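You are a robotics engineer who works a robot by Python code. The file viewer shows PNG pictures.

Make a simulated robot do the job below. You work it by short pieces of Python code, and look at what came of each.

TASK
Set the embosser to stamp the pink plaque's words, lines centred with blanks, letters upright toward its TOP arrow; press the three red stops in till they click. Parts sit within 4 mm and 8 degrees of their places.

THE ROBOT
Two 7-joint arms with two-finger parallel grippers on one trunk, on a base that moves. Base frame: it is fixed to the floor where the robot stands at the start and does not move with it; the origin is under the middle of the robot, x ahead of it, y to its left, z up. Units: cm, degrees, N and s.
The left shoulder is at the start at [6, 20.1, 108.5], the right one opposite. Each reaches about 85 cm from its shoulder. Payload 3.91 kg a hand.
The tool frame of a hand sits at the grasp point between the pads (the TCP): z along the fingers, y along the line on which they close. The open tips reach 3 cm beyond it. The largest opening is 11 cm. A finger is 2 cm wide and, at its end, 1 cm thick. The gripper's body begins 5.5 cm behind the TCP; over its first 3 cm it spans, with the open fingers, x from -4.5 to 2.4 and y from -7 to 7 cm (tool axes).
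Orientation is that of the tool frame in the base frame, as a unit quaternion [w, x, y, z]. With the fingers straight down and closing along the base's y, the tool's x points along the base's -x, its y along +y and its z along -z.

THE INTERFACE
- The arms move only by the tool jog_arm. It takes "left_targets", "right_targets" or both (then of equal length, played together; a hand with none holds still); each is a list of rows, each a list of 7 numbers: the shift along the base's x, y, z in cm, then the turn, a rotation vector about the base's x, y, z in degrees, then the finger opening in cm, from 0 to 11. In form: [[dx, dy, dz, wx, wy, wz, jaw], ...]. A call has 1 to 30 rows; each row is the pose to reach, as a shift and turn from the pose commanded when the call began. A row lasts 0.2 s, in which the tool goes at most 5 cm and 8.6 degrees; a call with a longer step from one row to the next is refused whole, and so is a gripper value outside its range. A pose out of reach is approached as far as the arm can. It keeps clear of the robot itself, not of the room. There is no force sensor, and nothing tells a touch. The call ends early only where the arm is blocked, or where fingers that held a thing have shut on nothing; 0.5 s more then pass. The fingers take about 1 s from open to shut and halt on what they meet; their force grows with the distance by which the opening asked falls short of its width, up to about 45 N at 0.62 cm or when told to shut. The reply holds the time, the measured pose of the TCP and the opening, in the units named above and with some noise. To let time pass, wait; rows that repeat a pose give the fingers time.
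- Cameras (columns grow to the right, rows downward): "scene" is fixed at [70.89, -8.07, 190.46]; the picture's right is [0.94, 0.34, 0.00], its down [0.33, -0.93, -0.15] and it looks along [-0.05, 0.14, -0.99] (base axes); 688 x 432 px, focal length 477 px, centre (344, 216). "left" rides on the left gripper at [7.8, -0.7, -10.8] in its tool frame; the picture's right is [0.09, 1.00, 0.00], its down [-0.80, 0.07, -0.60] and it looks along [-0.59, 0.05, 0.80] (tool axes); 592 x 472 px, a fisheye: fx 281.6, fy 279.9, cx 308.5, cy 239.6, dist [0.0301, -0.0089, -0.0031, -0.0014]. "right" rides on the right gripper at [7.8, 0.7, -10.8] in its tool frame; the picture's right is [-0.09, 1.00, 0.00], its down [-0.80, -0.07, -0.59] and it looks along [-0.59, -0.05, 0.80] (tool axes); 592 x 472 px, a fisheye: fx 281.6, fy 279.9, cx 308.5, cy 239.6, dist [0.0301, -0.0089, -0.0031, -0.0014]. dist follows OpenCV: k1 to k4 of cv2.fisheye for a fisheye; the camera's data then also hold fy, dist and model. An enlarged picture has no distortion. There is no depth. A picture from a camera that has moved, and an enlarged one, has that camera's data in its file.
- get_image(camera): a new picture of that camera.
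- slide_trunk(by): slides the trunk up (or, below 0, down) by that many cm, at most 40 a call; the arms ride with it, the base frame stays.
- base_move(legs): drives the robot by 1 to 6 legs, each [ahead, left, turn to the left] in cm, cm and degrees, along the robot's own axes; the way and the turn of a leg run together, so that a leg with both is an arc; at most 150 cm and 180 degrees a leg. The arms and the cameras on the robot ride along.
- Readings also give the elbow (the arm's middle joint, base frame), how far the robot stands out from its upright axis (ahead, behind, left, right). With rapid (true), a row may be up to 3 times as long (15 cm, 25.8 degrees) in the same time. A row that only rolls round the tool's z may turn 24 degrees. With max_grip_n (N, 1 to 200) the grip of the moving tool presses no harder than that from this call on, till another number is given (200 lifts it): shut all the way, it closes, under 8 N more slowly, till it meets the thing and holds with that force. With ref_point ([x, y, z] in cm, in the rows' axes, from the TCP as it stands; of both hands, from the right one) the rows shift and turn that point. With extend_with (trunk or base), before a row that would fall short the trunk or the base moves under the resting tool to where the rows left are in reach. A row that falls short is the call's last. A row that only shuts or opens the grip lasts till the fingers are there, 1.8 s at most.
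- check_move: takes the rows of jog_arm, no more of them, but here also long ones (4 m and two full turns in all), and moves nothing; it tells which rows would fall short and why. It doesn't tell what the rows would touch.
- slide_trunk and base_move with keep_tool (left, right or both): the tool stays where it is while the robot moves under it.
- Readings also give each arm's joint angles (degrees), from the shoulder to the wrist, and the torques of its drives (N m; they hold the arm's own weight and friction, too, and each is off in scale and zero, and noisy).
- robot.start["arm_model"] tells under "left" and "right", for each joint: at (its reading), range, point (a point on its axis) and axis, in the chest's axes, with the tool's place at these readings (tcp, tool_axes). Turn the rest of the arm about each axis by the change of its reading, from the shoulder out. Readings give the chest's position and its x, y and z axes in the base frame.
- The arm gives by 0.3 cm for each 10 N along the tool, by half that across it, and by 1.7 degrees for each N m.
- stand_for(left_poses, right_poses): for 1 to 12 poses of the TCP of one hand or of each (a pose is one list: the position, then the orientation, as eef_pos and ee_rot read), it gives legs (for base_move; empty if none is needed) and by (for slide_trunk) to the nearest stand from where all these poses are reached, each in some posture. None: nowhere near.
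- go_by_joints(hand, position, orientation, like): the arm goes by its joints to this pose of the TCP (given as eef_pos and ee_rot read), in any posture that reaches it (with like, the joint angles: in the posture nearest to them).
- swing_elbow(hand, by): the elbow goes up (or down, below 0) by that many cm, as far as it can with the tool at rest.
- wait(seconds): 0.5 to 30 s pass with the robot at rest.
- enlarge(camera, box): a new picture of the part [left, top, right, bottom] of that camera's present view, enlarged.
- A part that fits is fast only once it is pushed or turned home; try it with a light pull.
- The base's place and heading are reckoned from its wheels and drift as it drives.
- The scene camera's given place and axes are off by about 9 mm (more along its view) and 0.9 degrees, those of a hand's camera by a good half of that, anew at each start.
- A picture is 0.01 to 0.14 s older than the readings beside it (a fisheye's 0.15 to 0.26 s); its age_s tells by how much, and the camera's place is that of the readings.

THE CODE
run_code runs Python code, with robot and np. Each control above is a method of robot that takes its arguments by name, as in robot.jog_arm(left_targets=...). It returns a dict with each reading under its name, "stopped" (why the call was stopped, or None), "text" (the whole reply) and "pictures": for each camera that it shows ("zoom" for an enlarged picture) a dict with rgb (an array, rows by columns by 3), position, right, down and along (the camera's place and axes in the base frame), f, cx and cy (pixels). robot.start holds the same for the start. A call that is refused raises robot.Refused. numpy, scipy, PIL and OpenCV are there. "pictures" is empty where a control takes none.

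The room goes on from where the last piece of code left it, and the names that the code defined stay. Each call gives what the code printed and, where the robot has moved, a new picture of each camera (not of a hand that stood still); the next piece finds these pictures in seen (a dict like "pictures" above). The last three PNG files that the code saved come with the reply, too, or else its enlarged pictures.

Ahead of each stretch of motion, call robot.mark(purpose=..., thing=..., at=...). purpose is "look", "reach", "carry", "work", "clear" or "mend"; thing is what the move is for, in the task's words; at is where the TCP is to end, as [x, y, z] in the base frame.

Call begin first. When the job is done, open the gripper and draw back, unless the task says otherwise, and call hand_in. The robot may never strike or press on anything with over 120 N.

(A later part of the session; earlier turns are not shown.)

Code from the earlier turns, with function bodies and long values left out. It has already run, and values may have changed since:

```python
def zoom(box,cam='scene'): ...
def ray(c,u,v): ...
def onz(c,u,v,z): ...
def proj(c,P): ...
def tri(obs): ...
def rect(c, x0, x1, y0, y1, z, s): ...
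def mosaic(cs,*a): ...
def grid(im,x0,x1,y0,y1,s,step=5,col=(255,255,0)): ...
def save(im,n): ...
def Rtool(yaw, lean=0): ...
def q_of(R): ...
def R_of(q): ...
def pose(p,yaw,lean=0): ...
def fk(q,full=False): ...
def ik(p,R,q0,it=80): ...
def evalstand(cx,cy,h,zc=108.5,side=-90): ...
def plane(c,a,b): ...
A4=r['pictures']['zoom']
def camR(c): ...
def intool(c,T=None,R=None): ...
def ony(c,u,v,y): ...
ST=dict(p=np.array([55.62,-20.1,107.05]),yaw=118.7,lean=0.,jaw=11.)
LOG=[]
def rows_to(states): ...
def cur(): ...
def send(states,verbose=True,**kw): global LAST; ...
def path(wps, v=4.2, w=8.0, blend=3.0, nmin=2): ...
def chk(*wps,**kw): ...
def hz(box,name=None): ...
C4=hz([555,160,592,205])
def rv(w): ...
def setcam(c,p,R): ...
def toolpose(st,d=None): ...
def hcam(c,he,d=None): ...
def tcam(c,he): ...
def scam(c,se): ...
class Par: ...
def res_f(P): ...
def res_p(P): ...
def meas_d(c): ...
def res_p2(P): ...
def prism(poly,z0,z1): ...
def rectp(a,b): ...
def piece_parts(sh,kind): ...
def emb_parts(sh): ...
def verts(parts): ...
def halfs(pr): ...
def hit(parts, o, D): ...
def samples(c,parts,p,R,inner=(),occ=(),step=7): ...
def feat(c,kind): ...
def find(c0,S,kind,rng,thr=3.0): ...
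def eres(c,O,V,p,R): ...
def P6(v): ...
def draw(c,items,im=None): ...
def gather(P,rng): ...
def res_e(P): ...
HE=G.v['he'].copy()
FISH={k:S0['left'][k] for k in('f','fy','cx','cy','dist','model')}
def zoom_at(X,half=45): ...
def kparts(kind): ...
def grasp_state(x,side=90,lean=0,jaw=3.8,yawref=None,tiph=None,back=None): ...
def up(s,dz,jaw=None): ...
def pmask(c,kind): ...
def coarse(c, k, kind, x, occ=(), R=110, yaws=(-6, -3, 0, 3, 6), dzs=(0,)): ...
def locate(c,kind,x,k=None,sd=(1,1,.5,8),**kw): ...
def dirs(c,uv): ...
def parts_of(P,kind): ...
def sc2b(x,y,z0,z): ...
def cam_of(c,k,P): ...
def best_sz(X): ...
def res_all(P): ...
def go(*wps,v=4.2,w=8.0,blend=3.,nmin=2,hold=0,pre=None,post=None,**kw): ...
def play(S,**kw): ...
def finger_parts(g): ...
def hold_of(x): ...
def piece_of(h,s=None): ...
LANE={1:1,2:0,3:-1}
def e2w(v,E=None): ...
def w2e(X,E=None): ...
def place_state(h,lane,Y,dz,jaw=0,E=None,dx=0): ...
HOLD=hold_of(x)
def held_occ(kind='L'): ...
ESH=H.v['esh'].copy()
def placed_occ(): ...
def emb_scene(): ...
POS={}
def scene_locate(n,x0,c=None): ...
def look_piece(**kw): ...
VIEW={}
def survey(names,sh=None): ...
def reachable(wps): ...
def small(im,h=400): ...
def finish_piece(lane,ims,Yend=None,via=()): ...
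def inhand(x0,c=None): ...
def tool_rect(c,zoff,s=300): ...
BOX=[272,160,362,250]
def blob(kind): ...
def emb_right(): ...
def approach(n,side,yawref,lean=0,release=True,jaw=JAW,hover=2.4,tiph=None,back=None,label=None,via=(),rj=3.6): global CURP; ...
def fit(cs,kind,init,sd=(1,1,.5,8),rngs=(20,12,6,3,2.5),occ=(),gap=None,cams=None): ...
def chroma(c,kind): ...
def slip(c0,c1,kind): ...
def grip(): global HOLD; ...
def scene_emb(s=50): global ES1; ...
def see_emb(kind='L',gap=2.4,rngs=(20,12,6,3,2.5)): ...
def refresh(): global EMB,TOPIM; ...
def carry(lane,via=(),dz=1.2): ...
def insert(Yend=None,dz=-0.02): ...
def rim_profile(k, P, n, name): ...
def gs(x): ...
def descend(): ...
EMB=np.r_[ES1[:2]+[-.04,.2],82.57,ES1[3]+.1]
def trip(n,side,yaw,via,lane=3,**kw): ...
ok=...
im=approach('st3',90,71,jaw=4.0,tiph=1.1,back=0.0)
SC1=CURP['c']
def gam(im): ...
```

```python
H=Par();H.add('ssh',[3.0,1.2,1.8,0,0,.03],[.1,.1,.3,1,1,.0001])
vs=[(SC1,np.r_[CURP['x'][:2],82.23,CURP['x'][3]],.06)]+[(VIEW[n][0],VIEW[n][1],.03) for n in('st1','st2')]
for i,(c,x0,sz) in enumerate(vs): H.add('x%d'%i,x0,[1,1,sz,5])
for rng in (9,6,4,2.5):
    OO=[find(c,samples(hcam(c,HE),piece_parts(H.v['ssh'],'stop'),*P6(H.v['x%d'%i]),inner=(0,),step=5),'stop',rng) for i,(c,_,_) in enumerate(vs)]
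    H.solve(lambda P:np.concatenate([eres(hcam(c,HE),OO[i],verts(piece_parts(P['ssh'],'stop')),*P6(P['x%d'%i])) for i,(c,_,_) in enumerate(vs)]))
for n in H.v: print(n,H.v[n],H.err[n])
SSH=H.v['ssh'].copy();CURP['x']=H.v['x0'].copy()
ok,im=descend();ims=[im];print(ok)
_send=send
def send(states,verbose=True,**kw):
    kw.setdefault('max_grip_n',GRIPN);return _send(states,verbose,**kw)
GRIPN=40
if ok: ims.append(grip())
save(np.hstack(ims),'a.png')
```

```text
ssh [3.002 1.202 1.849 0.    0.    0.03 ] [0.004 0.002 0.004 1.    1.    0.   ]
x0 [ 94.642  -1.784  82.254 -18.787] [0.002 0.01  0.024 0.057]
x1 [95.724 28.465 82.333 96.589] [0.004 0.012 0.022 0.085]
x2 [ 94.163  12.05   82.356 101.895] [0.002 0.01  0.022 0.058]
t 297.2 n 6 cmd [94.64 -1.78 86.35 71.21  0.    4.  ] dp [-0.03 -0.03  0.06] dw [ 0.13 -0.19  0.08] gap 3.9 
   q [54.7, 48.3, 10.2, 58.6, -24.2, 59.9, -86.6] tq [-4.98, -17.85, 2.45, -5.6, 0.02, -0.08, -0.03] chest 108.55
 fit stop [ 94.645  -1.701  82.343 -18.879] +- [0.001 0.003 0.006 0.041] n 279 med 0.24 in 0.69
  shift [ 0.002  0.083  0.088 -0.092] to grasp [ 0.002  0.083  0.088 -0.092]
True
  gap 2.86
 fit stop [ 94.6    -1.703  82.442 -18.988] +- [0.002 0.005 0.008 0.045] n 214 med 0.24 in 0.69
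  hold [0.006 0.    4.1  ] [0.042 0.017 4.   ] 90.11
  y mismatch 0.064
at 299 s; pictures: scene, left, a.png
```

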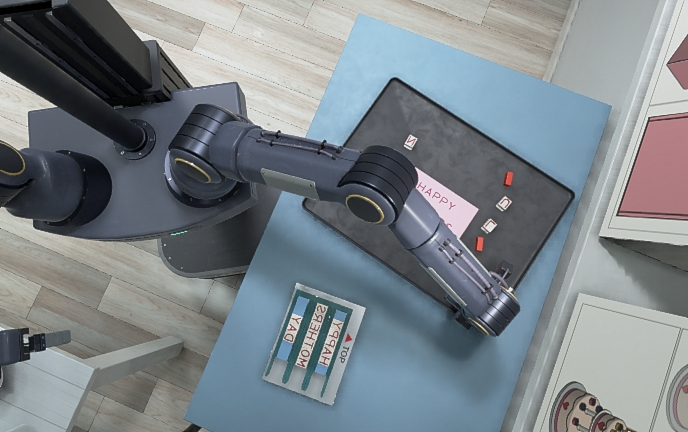

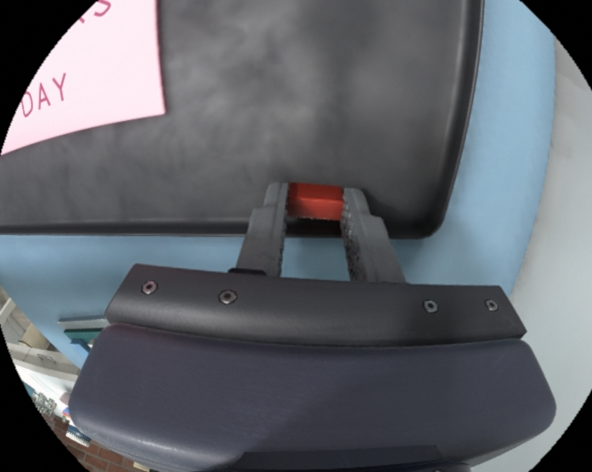

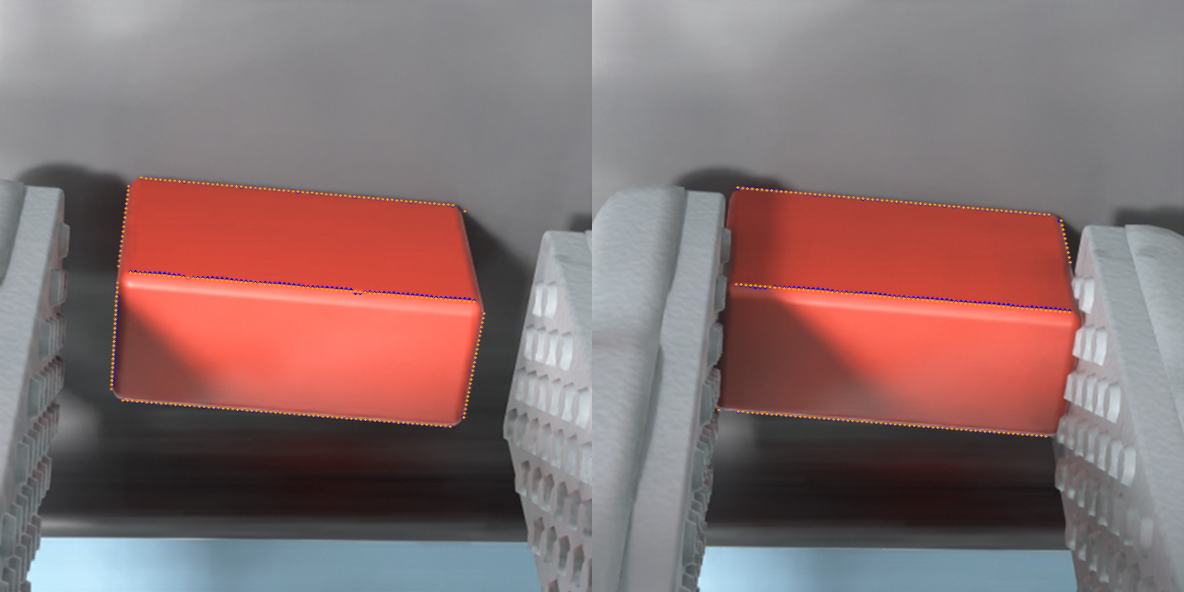

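```python
HOLD['off']=np.array([.006,.05,4.08])
def see_stop():
    cs=[hz([235,110,405,280]),hz([170,20,470,290])];xl=w2e(ST['p'])[0]
    cs+=[zoom_at(e2w([w*ESH[0],-15.8,.3]),55) for w in(-1.45,-.5,.5,1.45) if 3.5<abs(w*ESH[0]-xl)<8]
    E,im,q=fit(cs,'teal',EMB,occ=held_occ('stop')+placed_occ(),gap=2.95,rngs=(25,16,10,6,3,2.5))
    c=hz(BOX);pe=w2e(piece_of(HOLD),E);pe[0]-=LANE[CURP['lane']]*ESH[0]
    print('  emb change',E-EMB,'stop in lane',pe,'yaw',round(piece_of(HOLD)[3]-E[3],2),'slip',slip(CURP['c0'],c,'stop'))
    k=setcam(dict(FISH),A4['position'],camR(A4));u,v=proj(k,piece_of(HOLD)[:3]+[0,0,.6])[0]
    return E,pe,np.hstack([im[:,:592],c['rgb'],zoom([u-25,v-25,u+25,v+25],'right')['rgb']])
def carry_stop(lane,via=()):
    C=CURP;C['lane']=lane;refresh();hv=place_state(HOLD,lane,-15.3,0.9);wps=[up(cur(),4.5),*via,up(hv,3.6),hv];reachable(wps)
    robot.mark(purpose='carry',thing='red stop',at=place_state(HOLD,lane,-14.87,0.5)[:3].round(1).tolist())
    go(*wps,hold=2,blend=2.2);return see_stop()
E,pe,im=carry_stop(2);save(im,'a.png')
```

```text
fit teal [ 66.463 -12.41   82.546   0.749] +- [0.002 0.002 0.    0.01 ] n 1002 med 0.24 in 0.96
  emb moved [-0.127  1.678 -0.     2.452]
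t 301.8 n 16 cmd [ 66.65 -27.58  87.55  90.75   0.     0.  ] dp [ 0.03 -0.01 -0.12] dw [0.08 0.24 0.06] gap 2.86 
   q [10.8, 43.8, 2.6, 91.7, -30.8, 45.8, -14.8] tq [-7.92, -13.84, 2.76, -4.39, 0.06, 0.0, 0.04] chest 108.53
 fit teal [ 66.344 -12.393  82.642   1.207] +- [0.004 0.004 0.002 0.015] n 500 med 0.25 in 0.96
  emb change [-0.079 -0.064  0.072  0.359] stop in lane [ -0.015 -15.238   0.828] yaw -0.36 slip (array([0, 0]), 0.38)
at 302 s; pictures: scene, left, a.png
```

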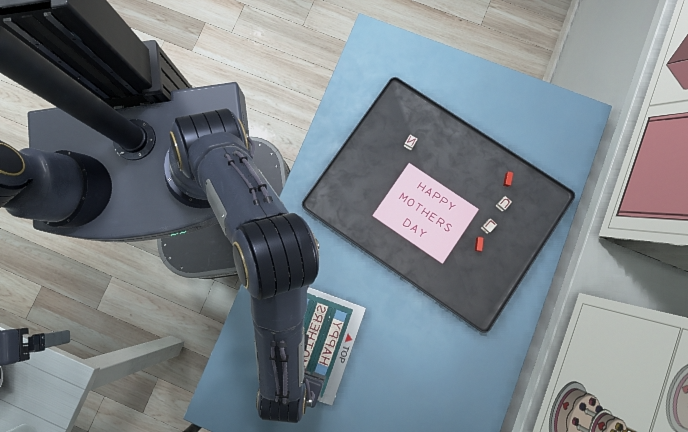

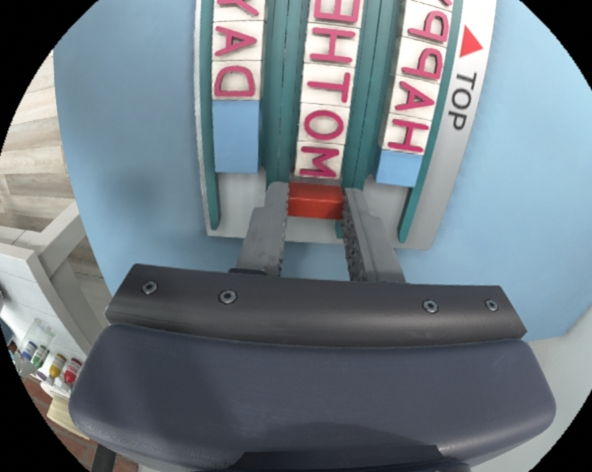

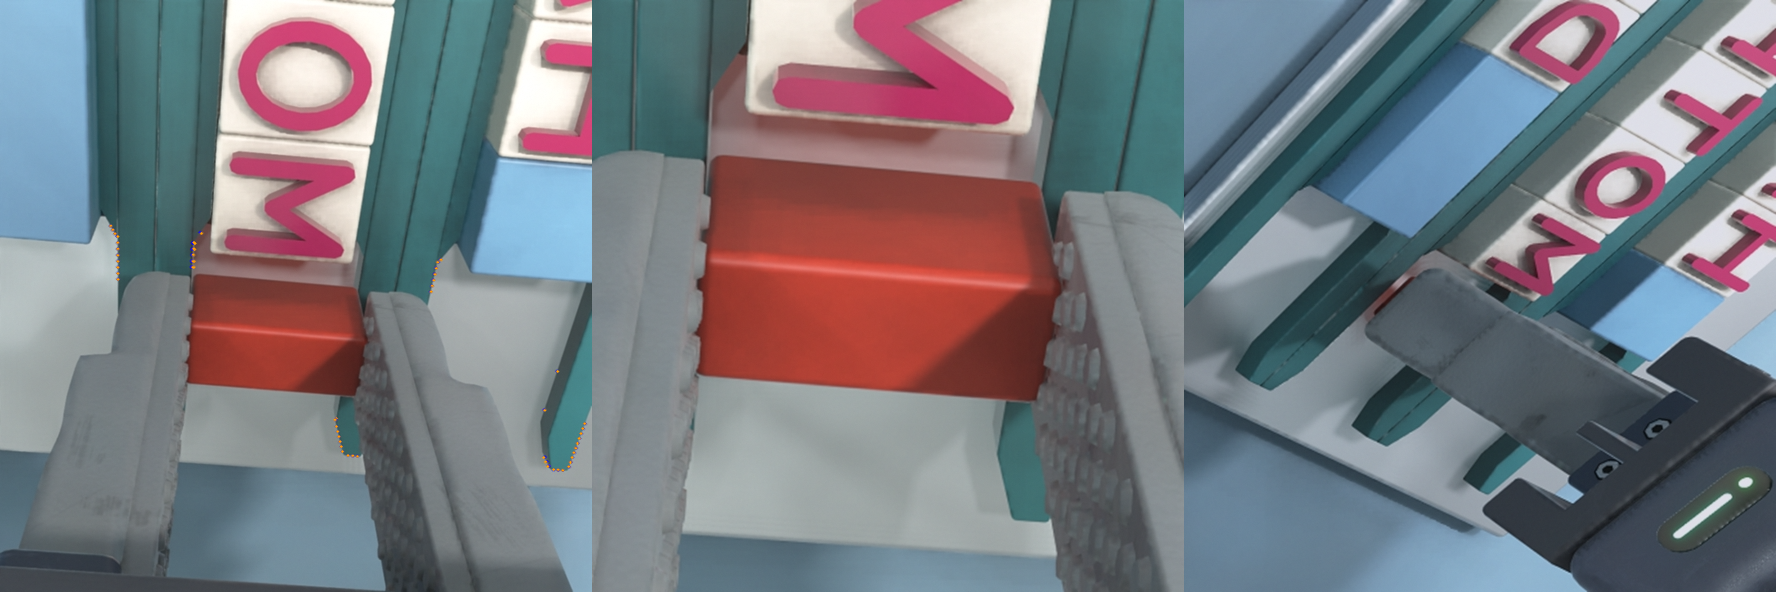

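```python
EMB=E.copy();YS=-14.9
robot.mark(purpose='work',thing='red stop',at=place_state(HOLD,2,YS,0)[:3].round(1).tolist())
go(place_state(HOLD,2,YS,.68),place_state(HOLD,2,YS,-.1),v=.45,blend=.1,hold=2)
E,pe,im=see_stop();save(im,'a.png')
```

```text
t 303.3 n 7 cmd [ 66.66 -27.24  86.62  91.11   0.     0.  ] dp [-0.03  0.11  0.16] dw [ 0.16  0.16 -0.3 ] gap 2.86 
   q [11.1, 44.2, 2.2, 92.4, -31.2, 44.5, -14.7] tq [-7.03, -12.97, 2.56, -4.96, -0.06, -0.39, 0.01] chest 108.54
 fit teal [ 66.407 -12.487  82.466   1.01 ] +- [0.004 0.005 0.002 0.016] n 357 med 0.25 in 0.87
  emb change [ 0.063 -0.094 -0.176 -0.197] stop in lane [ -0.01  -14.805   0.076] yaw 0.2 slip (array([ 0, -1]), 0.27)
at 303 s; pictures: scene, left, a.png
```

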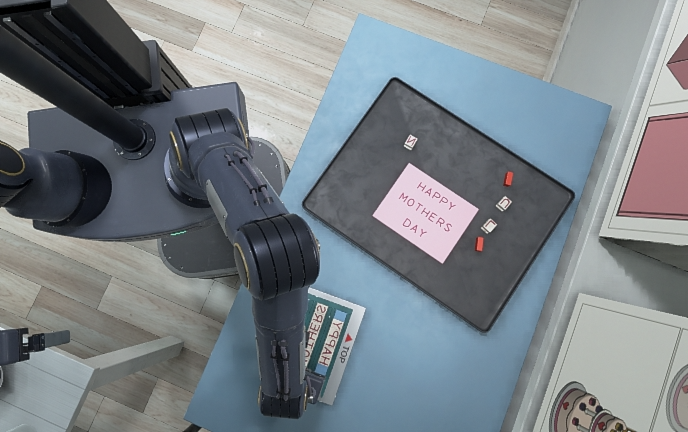

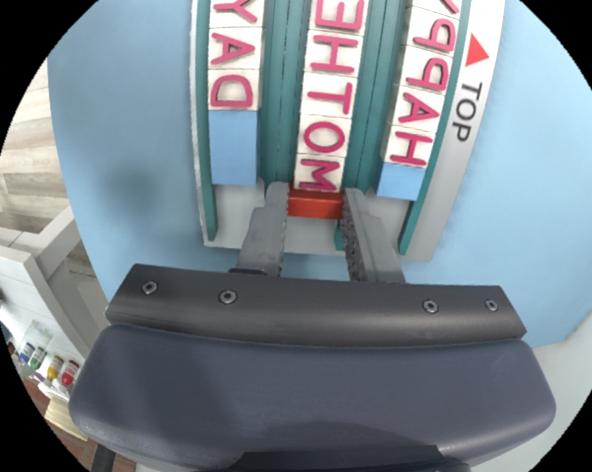

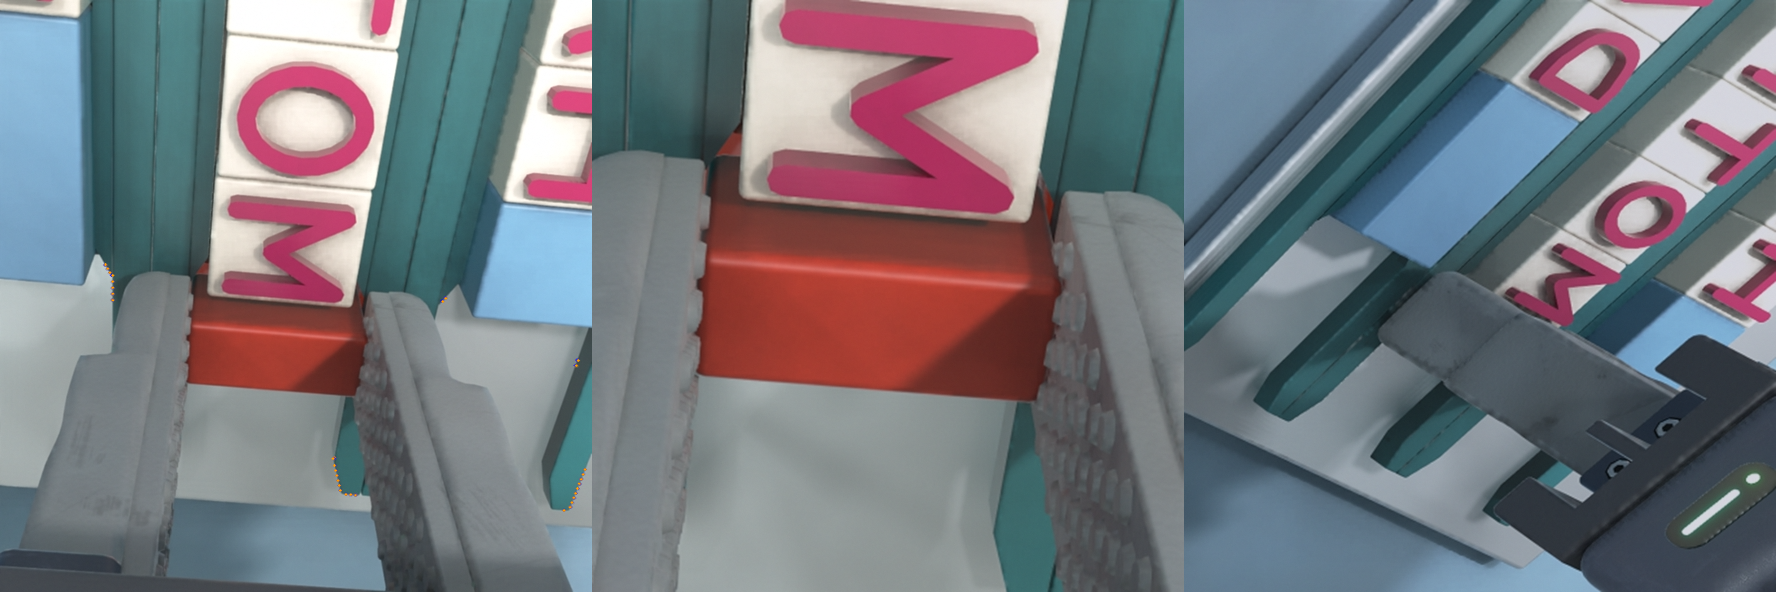

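```python
go(place_state(HOLD,2,YS,-.65),v=.3,hold=2)
E,pe,im=see_stop();save(im,'a.png')
def force(a,b):
    q=np.array(b['q']);pp,RR,pts,ax=fk(q,True);Rb=rv([0,0,-61.2]);J=np.cross(ax,pp+RR[:,2]*3.5-pts)
    return Rb@np.linalg.lstsq(J/100,-(np.array(b['tq'])-a['tq']),rcond=None)[0]
print(force(LOG[-3],LOG[-2]),force(LOG[-3],LOG[-1]));FREE=LOG[-3]
```

```text
t 304.8 n 7 cmd [ 66.66 -27.24  86.07  91.11   0.     0.  ] dp [-0.03  0.1   0.71] dw [ 0.24  0.08 -0.3 ] gap 2.86 
   q [11.1, 44.4, 2.2, 92.1, -31.2, 44.7, -14.8] tq [-5.17, -8.62, 1.62, -3.44, -0.09, -1.12, 0.01] chest 108.5
 fit teal [ 66.42  -12.473  81.932   0.963] +- [0.007 0.005 0.003 0.026] n 223 med 0.25 in 0.93
  emb change [ 0.076 -0.079 -0.71  -0.244] stop in lane [ -0.011 -14.819   0.06 ] yaw 0.24 slip (array([ 0, -1]), 0.27)
[-1.912  1.577  3.598] [-2.95   3.03  15.119]
at 305 s; pictures: scene, a.png
```

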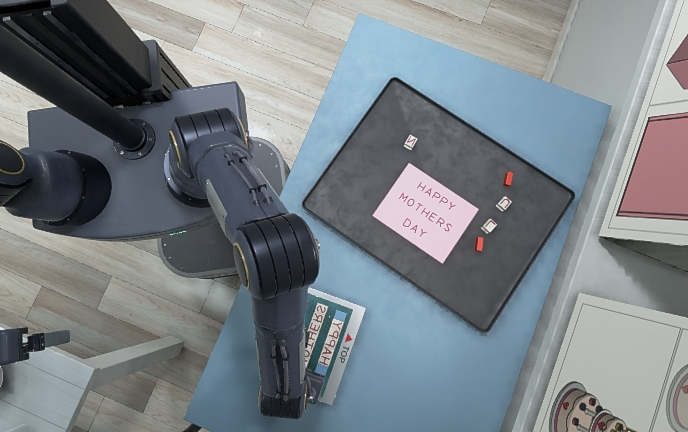

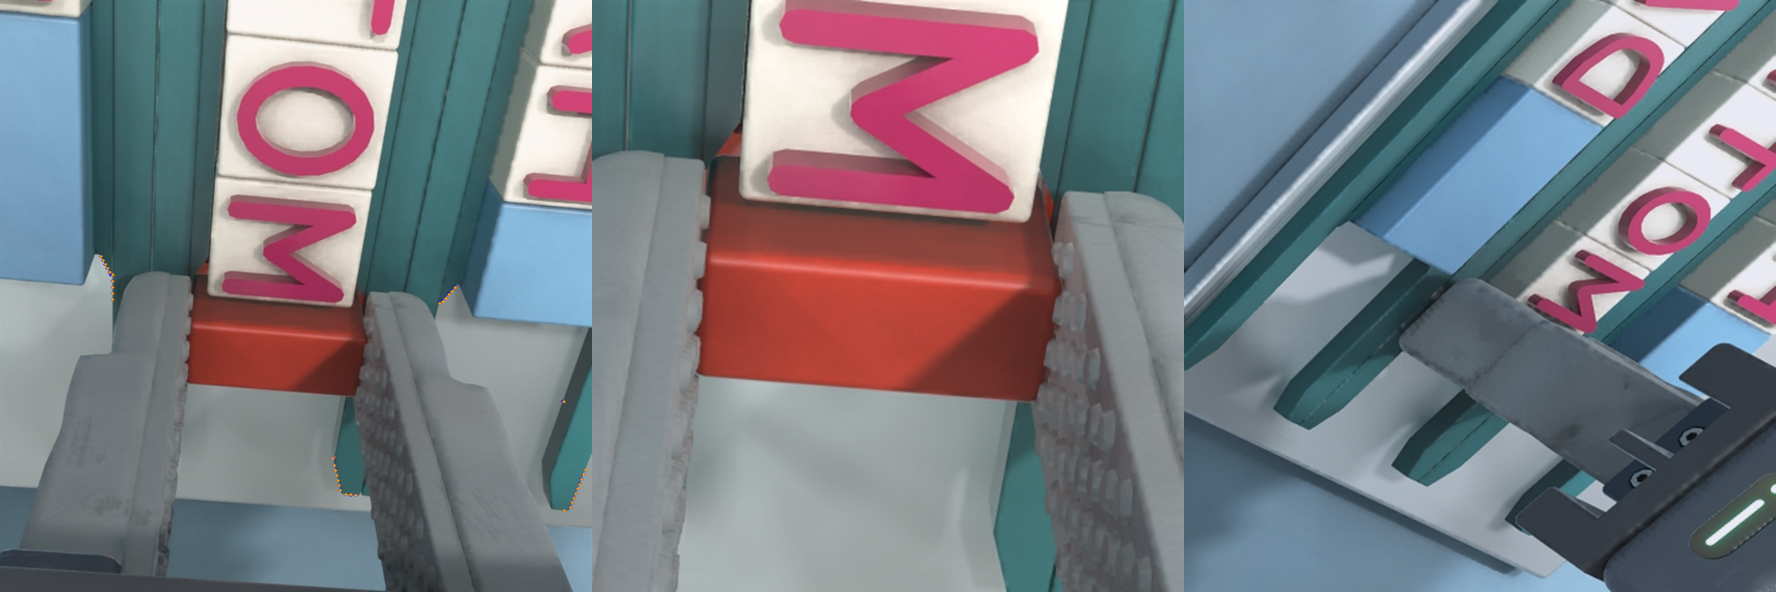

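```python
go(place_state(HOLD,2,YS,.3),v=.5,hold=2)
E,pe,im=see_stop();save(im,'a.png');print(force(FREE,LOG[-1]))
```

```text
t 306.9 n 7 cmd [ 66.66 -27.24  87.02  91.11   0.     0.  ] dp [0.03 0.08 0.08] dw [ 0.08  0.24 -0.3 ] gap 2.86 
   q [11.0, 43.8, 2.3, 92.4, -31.0, 44.9, -14.8] tq [-7.57, -14.0, 2.86, -4.27, 0.03, -0.04, 0.01] chest 108.46
 fit teal [ 66.373 -12.447  82.578   1.116] +- [0.004 0.005 0.002 0.016] n 442 med 0.25 in 0.85
  emb change [ 0.029 -0.054 -0.064 -0.092] stop in lane [ -0.004 -14.846   0.364] yaw 0.09 slip (array([ 0, -1]), 0.24)
[-0.065 -0.369 -0.258]
at 307 s; pictures: scene, a.png
```

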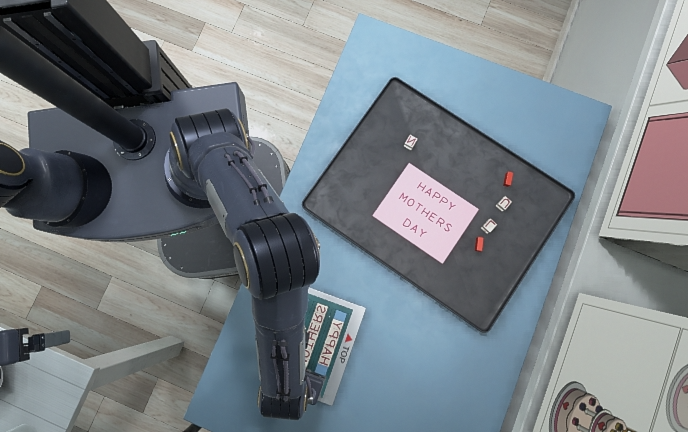

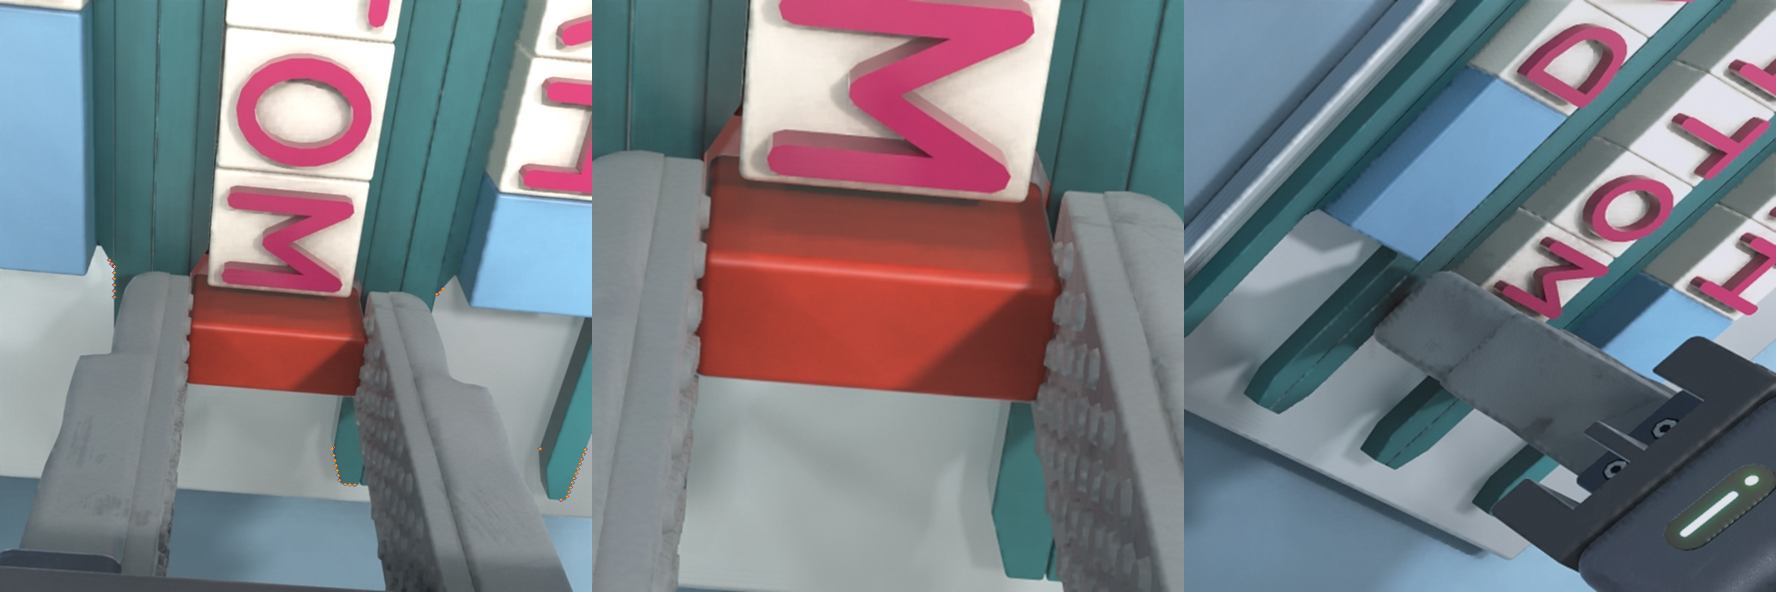

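```python
EMB=E.copy();EMB[3]=.95;EMB[:3]+=e2w([0,-15,0],E)-e2w([0,-15,0]);EMB[2]=82.58
robot.mark(purpose='mend',thing='red stop, which did not latch',at=place_state(HOLD,2,-14.8,0)[:3].round(1).tolist())
go(place_state(HOLD,2,-18.0,.25),place_state(HOLD,2,-18.6,.0),place_state(HOLD,2,-15.0,-.12),v=1.2,blend=.2,hold=2)
E,pe,im=see_stop();save(im,'a.png');print(force(FREE,LOG[-1]));emb_sc=scene_emb()
```

```text
t 309.6 n 11 cmd [ 66.67 -27.39  86.54  90.85   0.     0.  ] dp [-0.09  0.18  0.28] dw [ 0.16  0.   -0.04] gap 2.86 
   q [10.9, 44.3, 2.0, 92.3, -31.0, 44.5, -14.9] tq [-7.19, -12.62, 2.57, -4.57, -0.05, -0.75, 0.05] chest 108.47
 fit teal [ 66.436 -12.523  82.401   0.879] +- [0.004 0.004 0.002 0.015] n 344 med 0.25 in 0.97
  emb change [ 0.019 -0.077 -0.179 -0.071] stop in lane [  0.    -14.923   0.059] yaw 0.07 slip (array([ 0, -1]), 0.25)
[-1.552  1.898  4.475]
 fit teal [ 66.466 -12.455  82.546   0.813] +- [0.003 0.003 0.    0.015] n 406 med 0.01 in 0.99
  emb moved [-0.124  1.633 -0.     2.516]
at 310 s; pictures: scene, a.png
```

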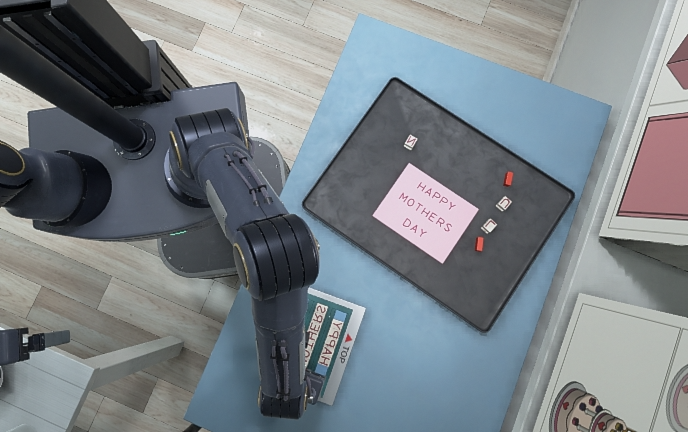

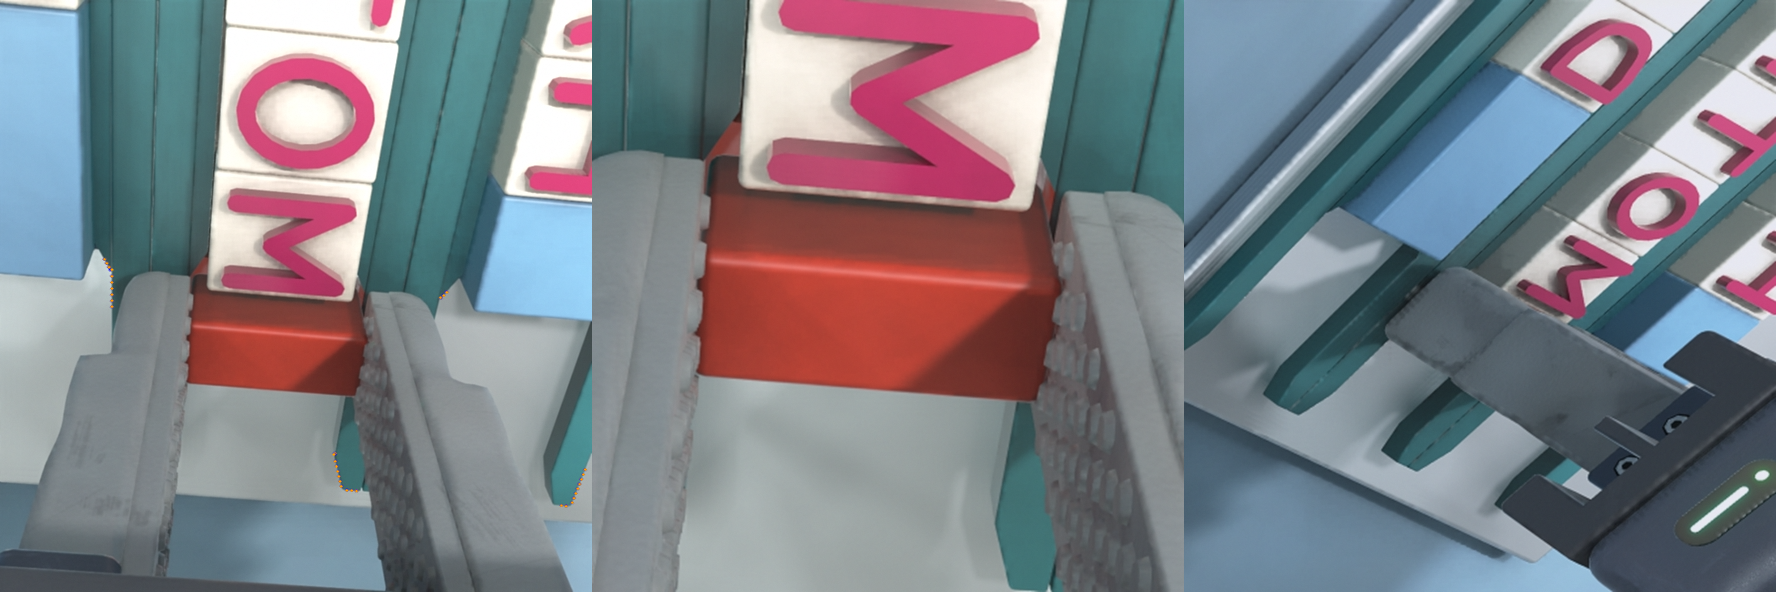

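```python
robot.mark(purpose='work',thing='red stop',at=place_state(HOLD,2,-14.7,0)[:3].round(1).tolist())
go(place_state(HOLD,2,-14.55,-.2),v=.4,hold=2)
E,pe,im=see_stop();save(im,'a.png');print(force(FREE,LOG[-1]));emb_sc=scene_emb()
```

```text
t 310.8 n 6 cmd [ 66.66 -26.94  86.46  90.85   0.     0.  ] dp [-0.09 -0.23  0.36] dw [-0.24 -0.08 -0.04] gap 2.86 
   q [11.1, 43.9, 1.9, 92.8, -31.1, 43.9, -14.9] tq [-4.05, -11.68, 0.36, -1.5, -0.12, 0.67, -0.02] chest 108.47
 fit teal [ 66.411 -12.186  82.302   0.974] +- [0.004 0.004 0.003 0.016] n 298 med 0.21 in 0.94
  emb change [-0.005  0.26  -0.278  0.024] stop in lane [ -0.005 -14.81    0.078] yaw -0.02 slip (array([ 0, -1]), 0.25)
[-0.953 -6.007  5.203]
 fit teal [ 66.466 -12.455  82.546   0.814] +- [0.003 0.003 0.    0.015] n 402 med 0.01 in 0.99
  emb moved [-0.124  1.633 -0.     2.516]
at 311 s; pictures: scene, a.png
```

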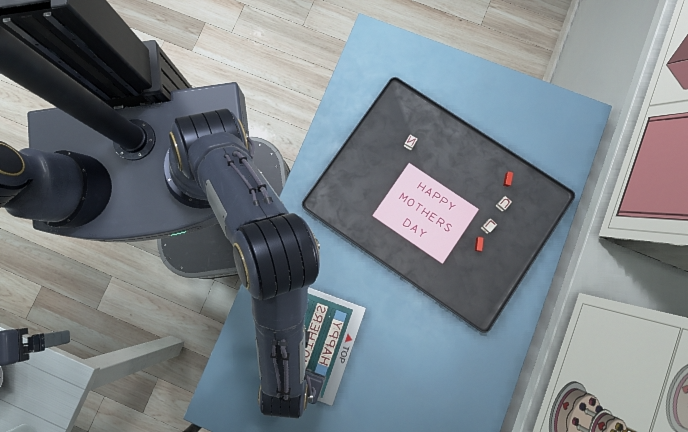

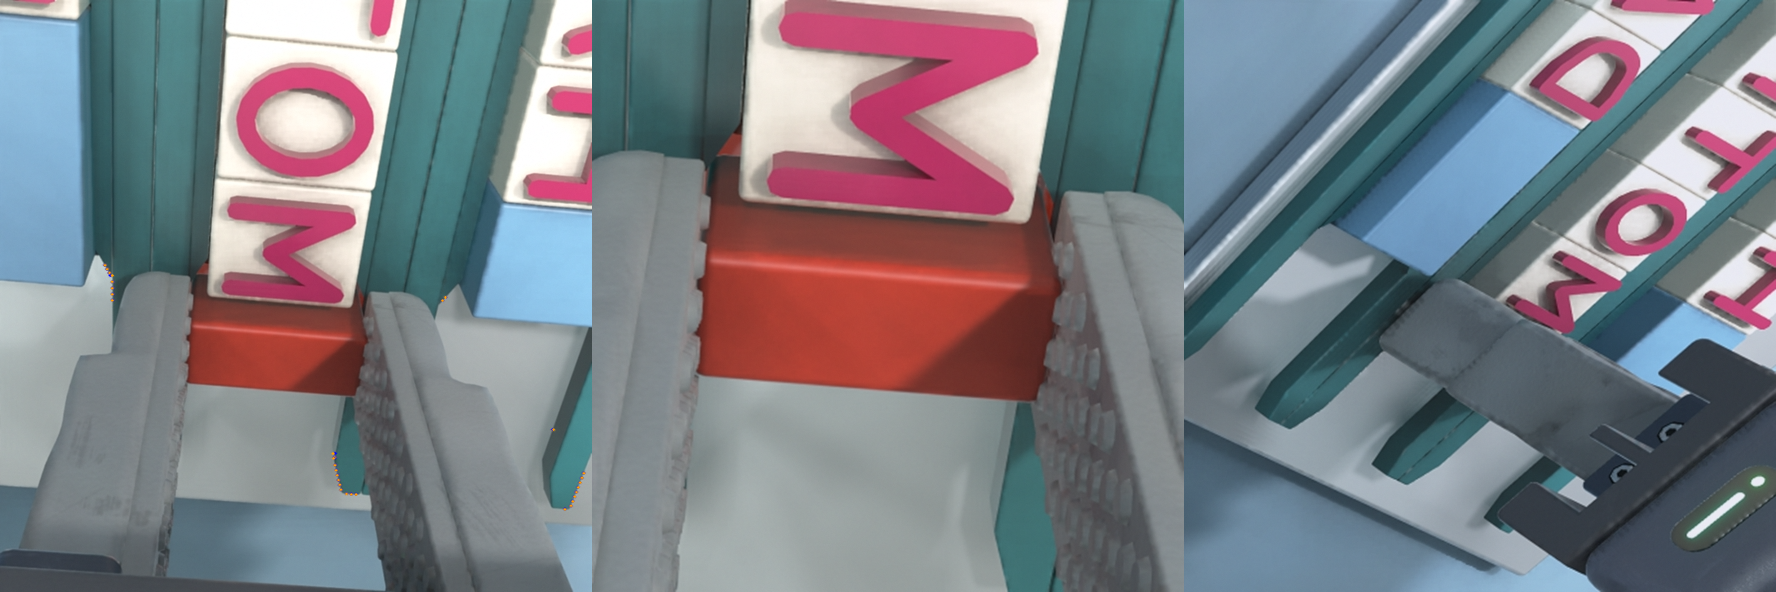

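```python
go(place_state(HOLD,2,-15.1,.0),v=.4,hold=2)
E,pe,im=see_stop();save(im,'a.png');print(force(FREE,LOG[-1]));emb_sc=scene_emb()
```

```text
t 312.1 n 6 cmd [ 66.67 -27.49  86.66  90.85   0.     0.  ] dp [-0.09  0.29  0.16] dw [ 0.24  0.08 -0.04] gap 2.86 
   q [10.8, 44.3, 1.9, 92.3, -31.0, 44.5, -14.8] tq [-8.6, -13.26, 3.93, -5.37, 0.12, -0.76, 0.04] chest 108.52
 fit teal [ 66.443 -12.745  82.5     0.899] +- [0.004 0.005 0.002 0.017] n 413 med 0.25 in 0.86
  emb change [ 0.026 -0.299 -0.08  -0.051] stop in lane [ -0.008 -14.801   0.08 ] yaw 0.05 slip (array([ 0, -1]), 0.27)
[-0.321  3.852  2.282]
 fit teal [ 66.466 -12.455  82.546   0.814] +- [0.003 0.003 0.    0.015] n 404 med 0.01 in 0.99
  emb moved [-0.124  1.633 -0.     2.517]
at 312 s; pictures: scene, a.png
```

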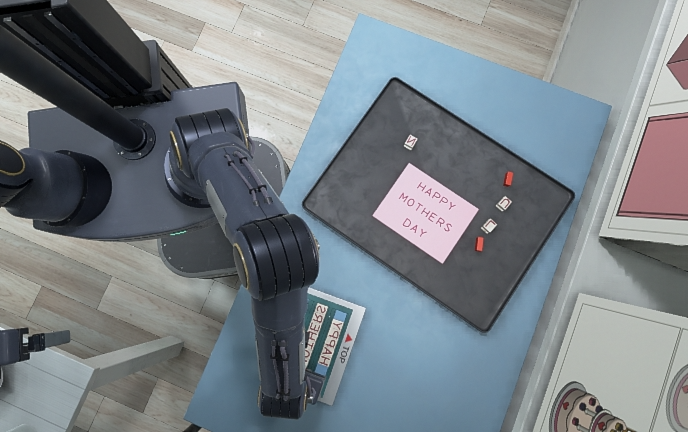

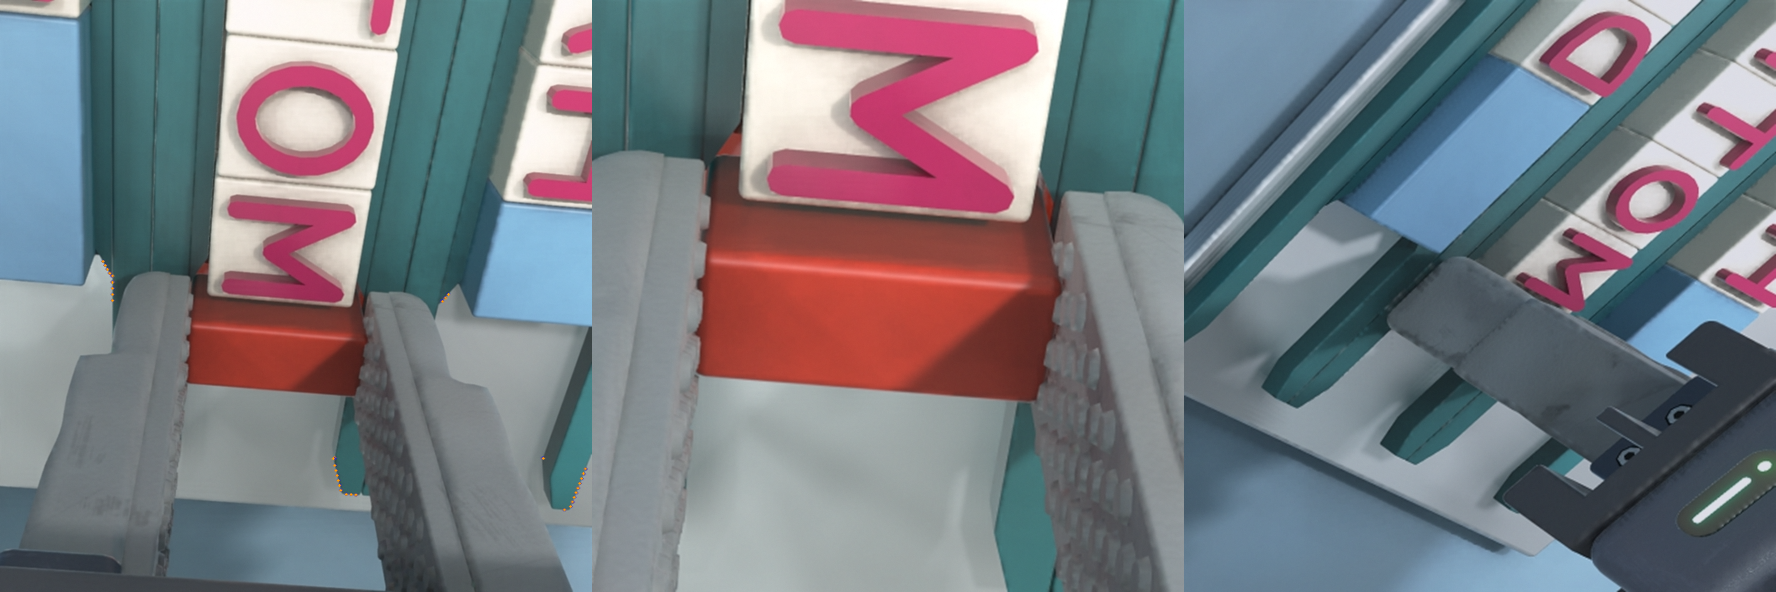

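```python
go(place_state(HOLD,2,-14.8,.19),v=.4,hold=2)
E,pe,im=see_stop();save(im,'a.png');print(force(FREE,LOG[-1]))
```

```text
t 313.2 n 5 cmd [ 66.67 -27.19  86.85  90.85   0.     0.  ] dp [-0.09  0.   -0.03] dw [-0.08  0.08 -0.04] gap 2.86 
   q [10.9, 44.0, 1.9, 92.7, -31.0, 44.2, -14.9] tq [-7.35, -15.3, 2.61, -4.92, -0.08, 0.09, 0.03] chest 108.68
 fit teal [ 66.422 -12.44   82.692   0.963] +- [0.004 0.004 0.002 0.014] n 420 med 0.25 in 0.97
  emb change [0.006 0.006 0.112 0.013] stop in lane [ -0.009 -14.806   0.078] yaw -0.01 slip (array([ 0, -1]), 0.26)
[-1.101 -1.086 -2.824]
at 313 s; pictures: scene, a.png
```

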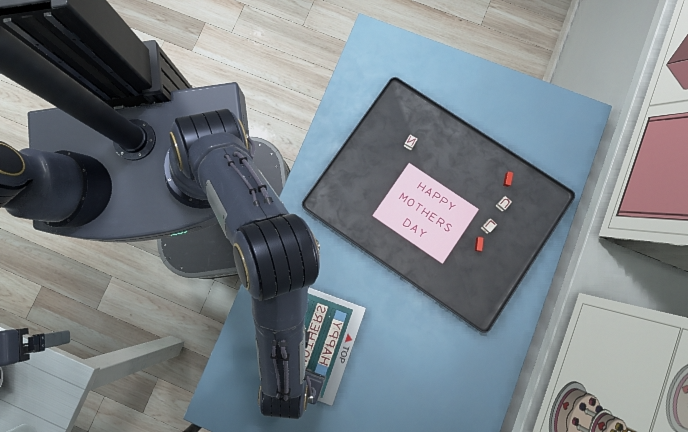

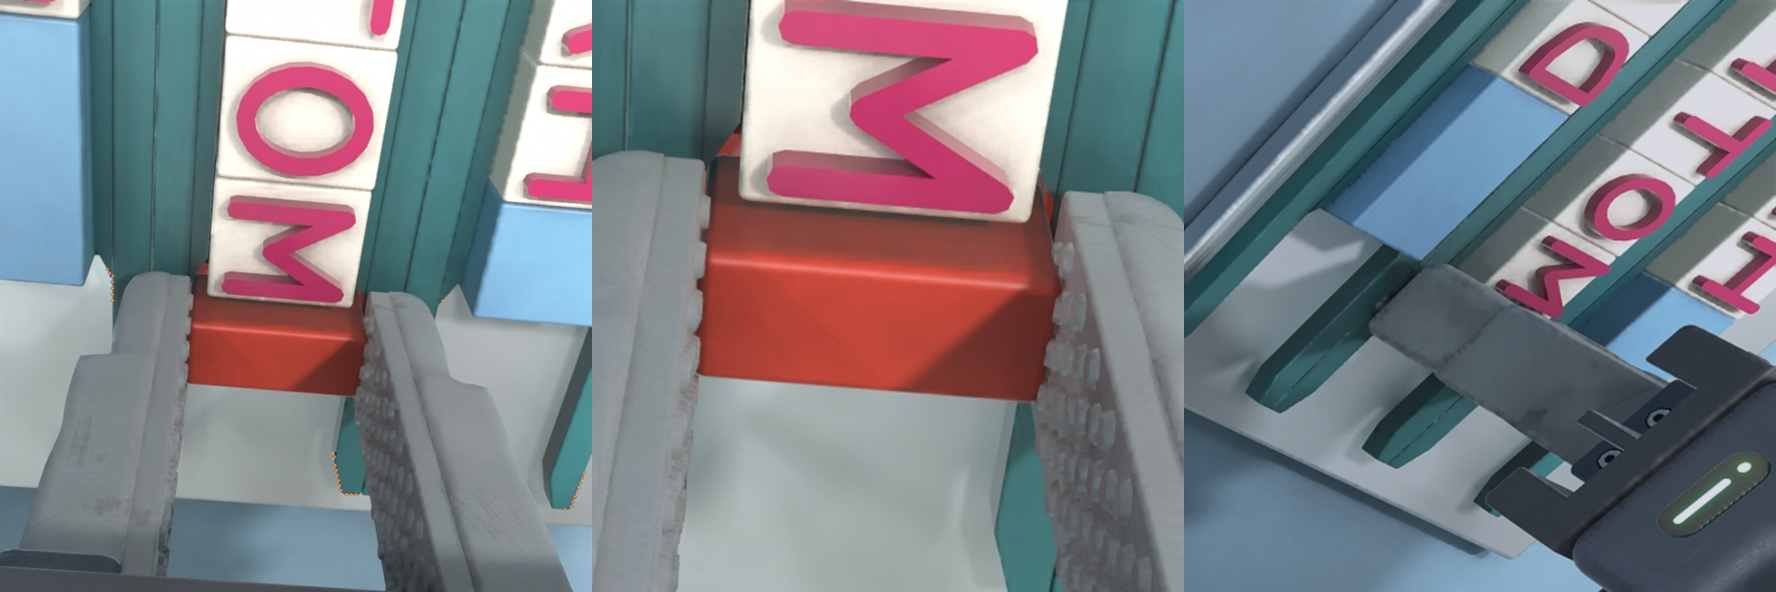

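```python
go(place_state(HOLD,2,-14.8,.37),v=.4,hold=2)
E,pe,im=see_stop();save(im,'a.png');print(force(FREE,LOG[-1]))
```

```text
t 314.3 n 5 cmd [ 66.67 -27.19  87.03  90.85   0.     0.  ] dp [-0.06  0.06 -0.03] dw [-0.08  0.08 -0.04] gap 2.86 
   q [11.0, 43.7, 2.0, 92.6, -30.9, 44.4, -15.0] tq [-7.43, -13.5, 2.69, -4.42, -0.03, -0.01, 0.02] chest 108.69
 fit teal [ 66.389 -12.475  82.609   0.967] +- [0.003 0.004 0.002 0.013] n 453 med 0.25 in 0.97
  emb change [-0.027 -0.029  0.029  0.017] stop in lane [  0.024 -14.772   0.341] yaw -0.02 slip (array([ 0, -1]), 0.3)
[-0.539  0.113  1.174]
at 314 s; pictures: scene, a.png
```

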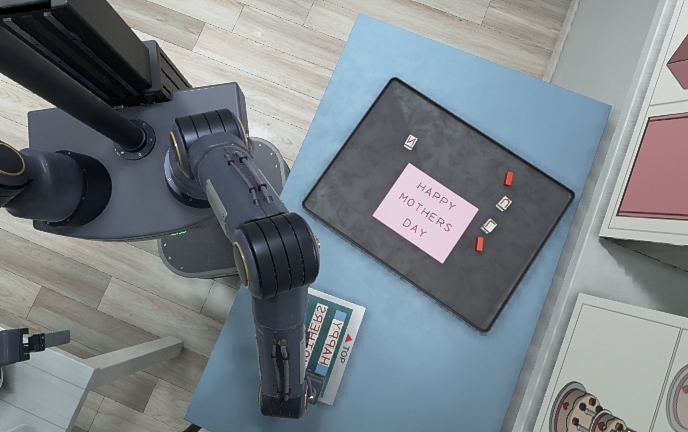

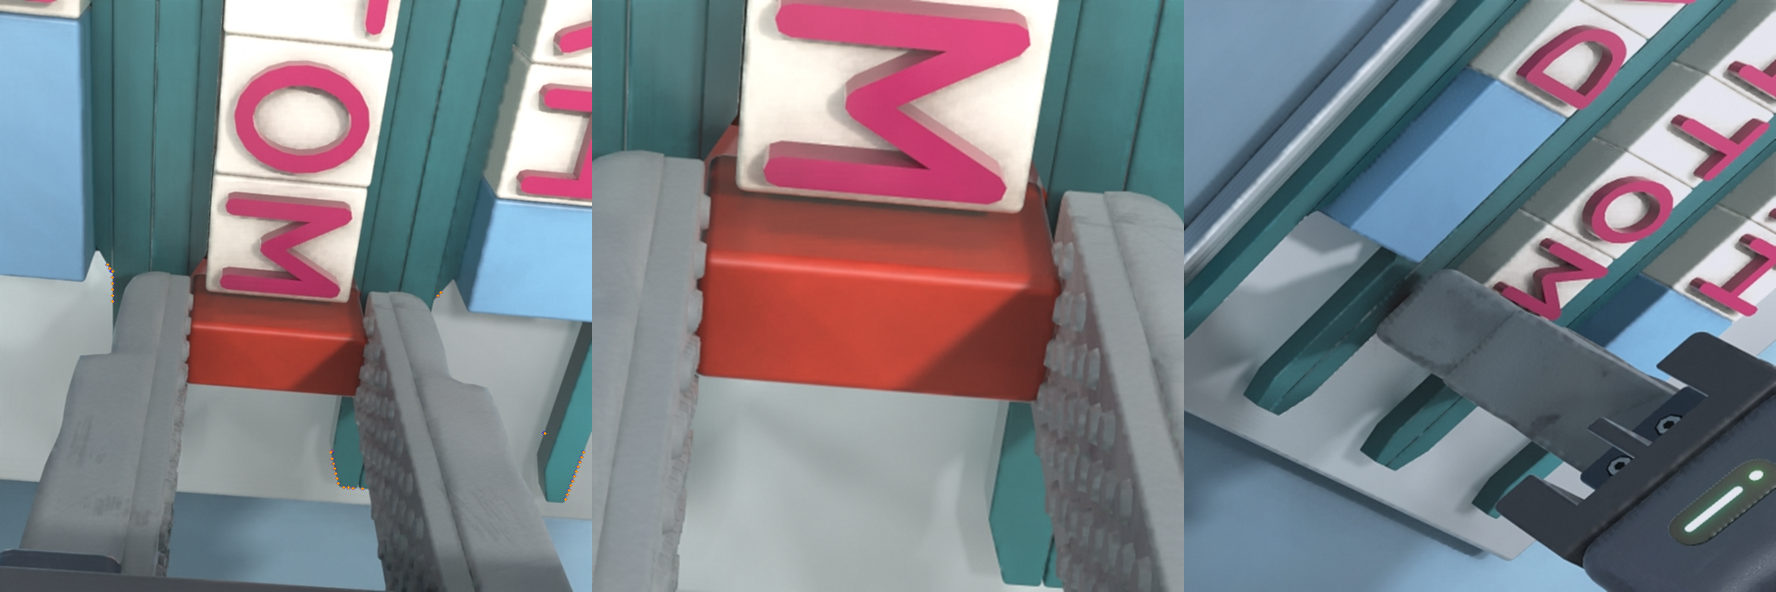

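```python
EMB=E.copy()
robot.mark(purpose='work',thing='red stop',at=place_state(HOLD,2,-14.83,0)[:3].round(1).tolist())
S=path([place_state(HOLD,2,-14.87,1.5)],v=1.0)
S=np.vstack([S]+[place_state(HOLD,2,-14.87,z) for z in(1.3,.95,.65,.4,.15,-.1,-.35,-.55,-.65,-.65,-.65)])
play(S)
E,pe,im=see_stop();save(im,'a.png');print(force(FREE,LOG[-1]))
```

```text
t 317.4 n 15 cmd [ 66.64 -27.29  86.04  90.87   0.     0.  ] dp [-0.04  0.14  0.88] dw [ 0.08 -0.08  0.11] gap 2.86 
   q [10.8, 44.3, 1.7, 92.3, -31.0, 44.3, -14.8] tq [-5.6, -8.03, 2.13, -1.91, 0.17, -0.7, 0.0] chest 108.51
 fit teal [ 66.412 -12.529  81.896   0.905] +- [0.005 0.005 0.003 0.019] n 237 med 0.25 in 0.96
  emb change [ 0.023 -0.054 -0.713 -0.062] stop in lane [ -0.006 -14.816   0.063] yaw 0.06 slip (array([ 0, -1]), 0.26)
[-0.013  1.408 14.418]
at 317 s; pictures: scene, a.png
```

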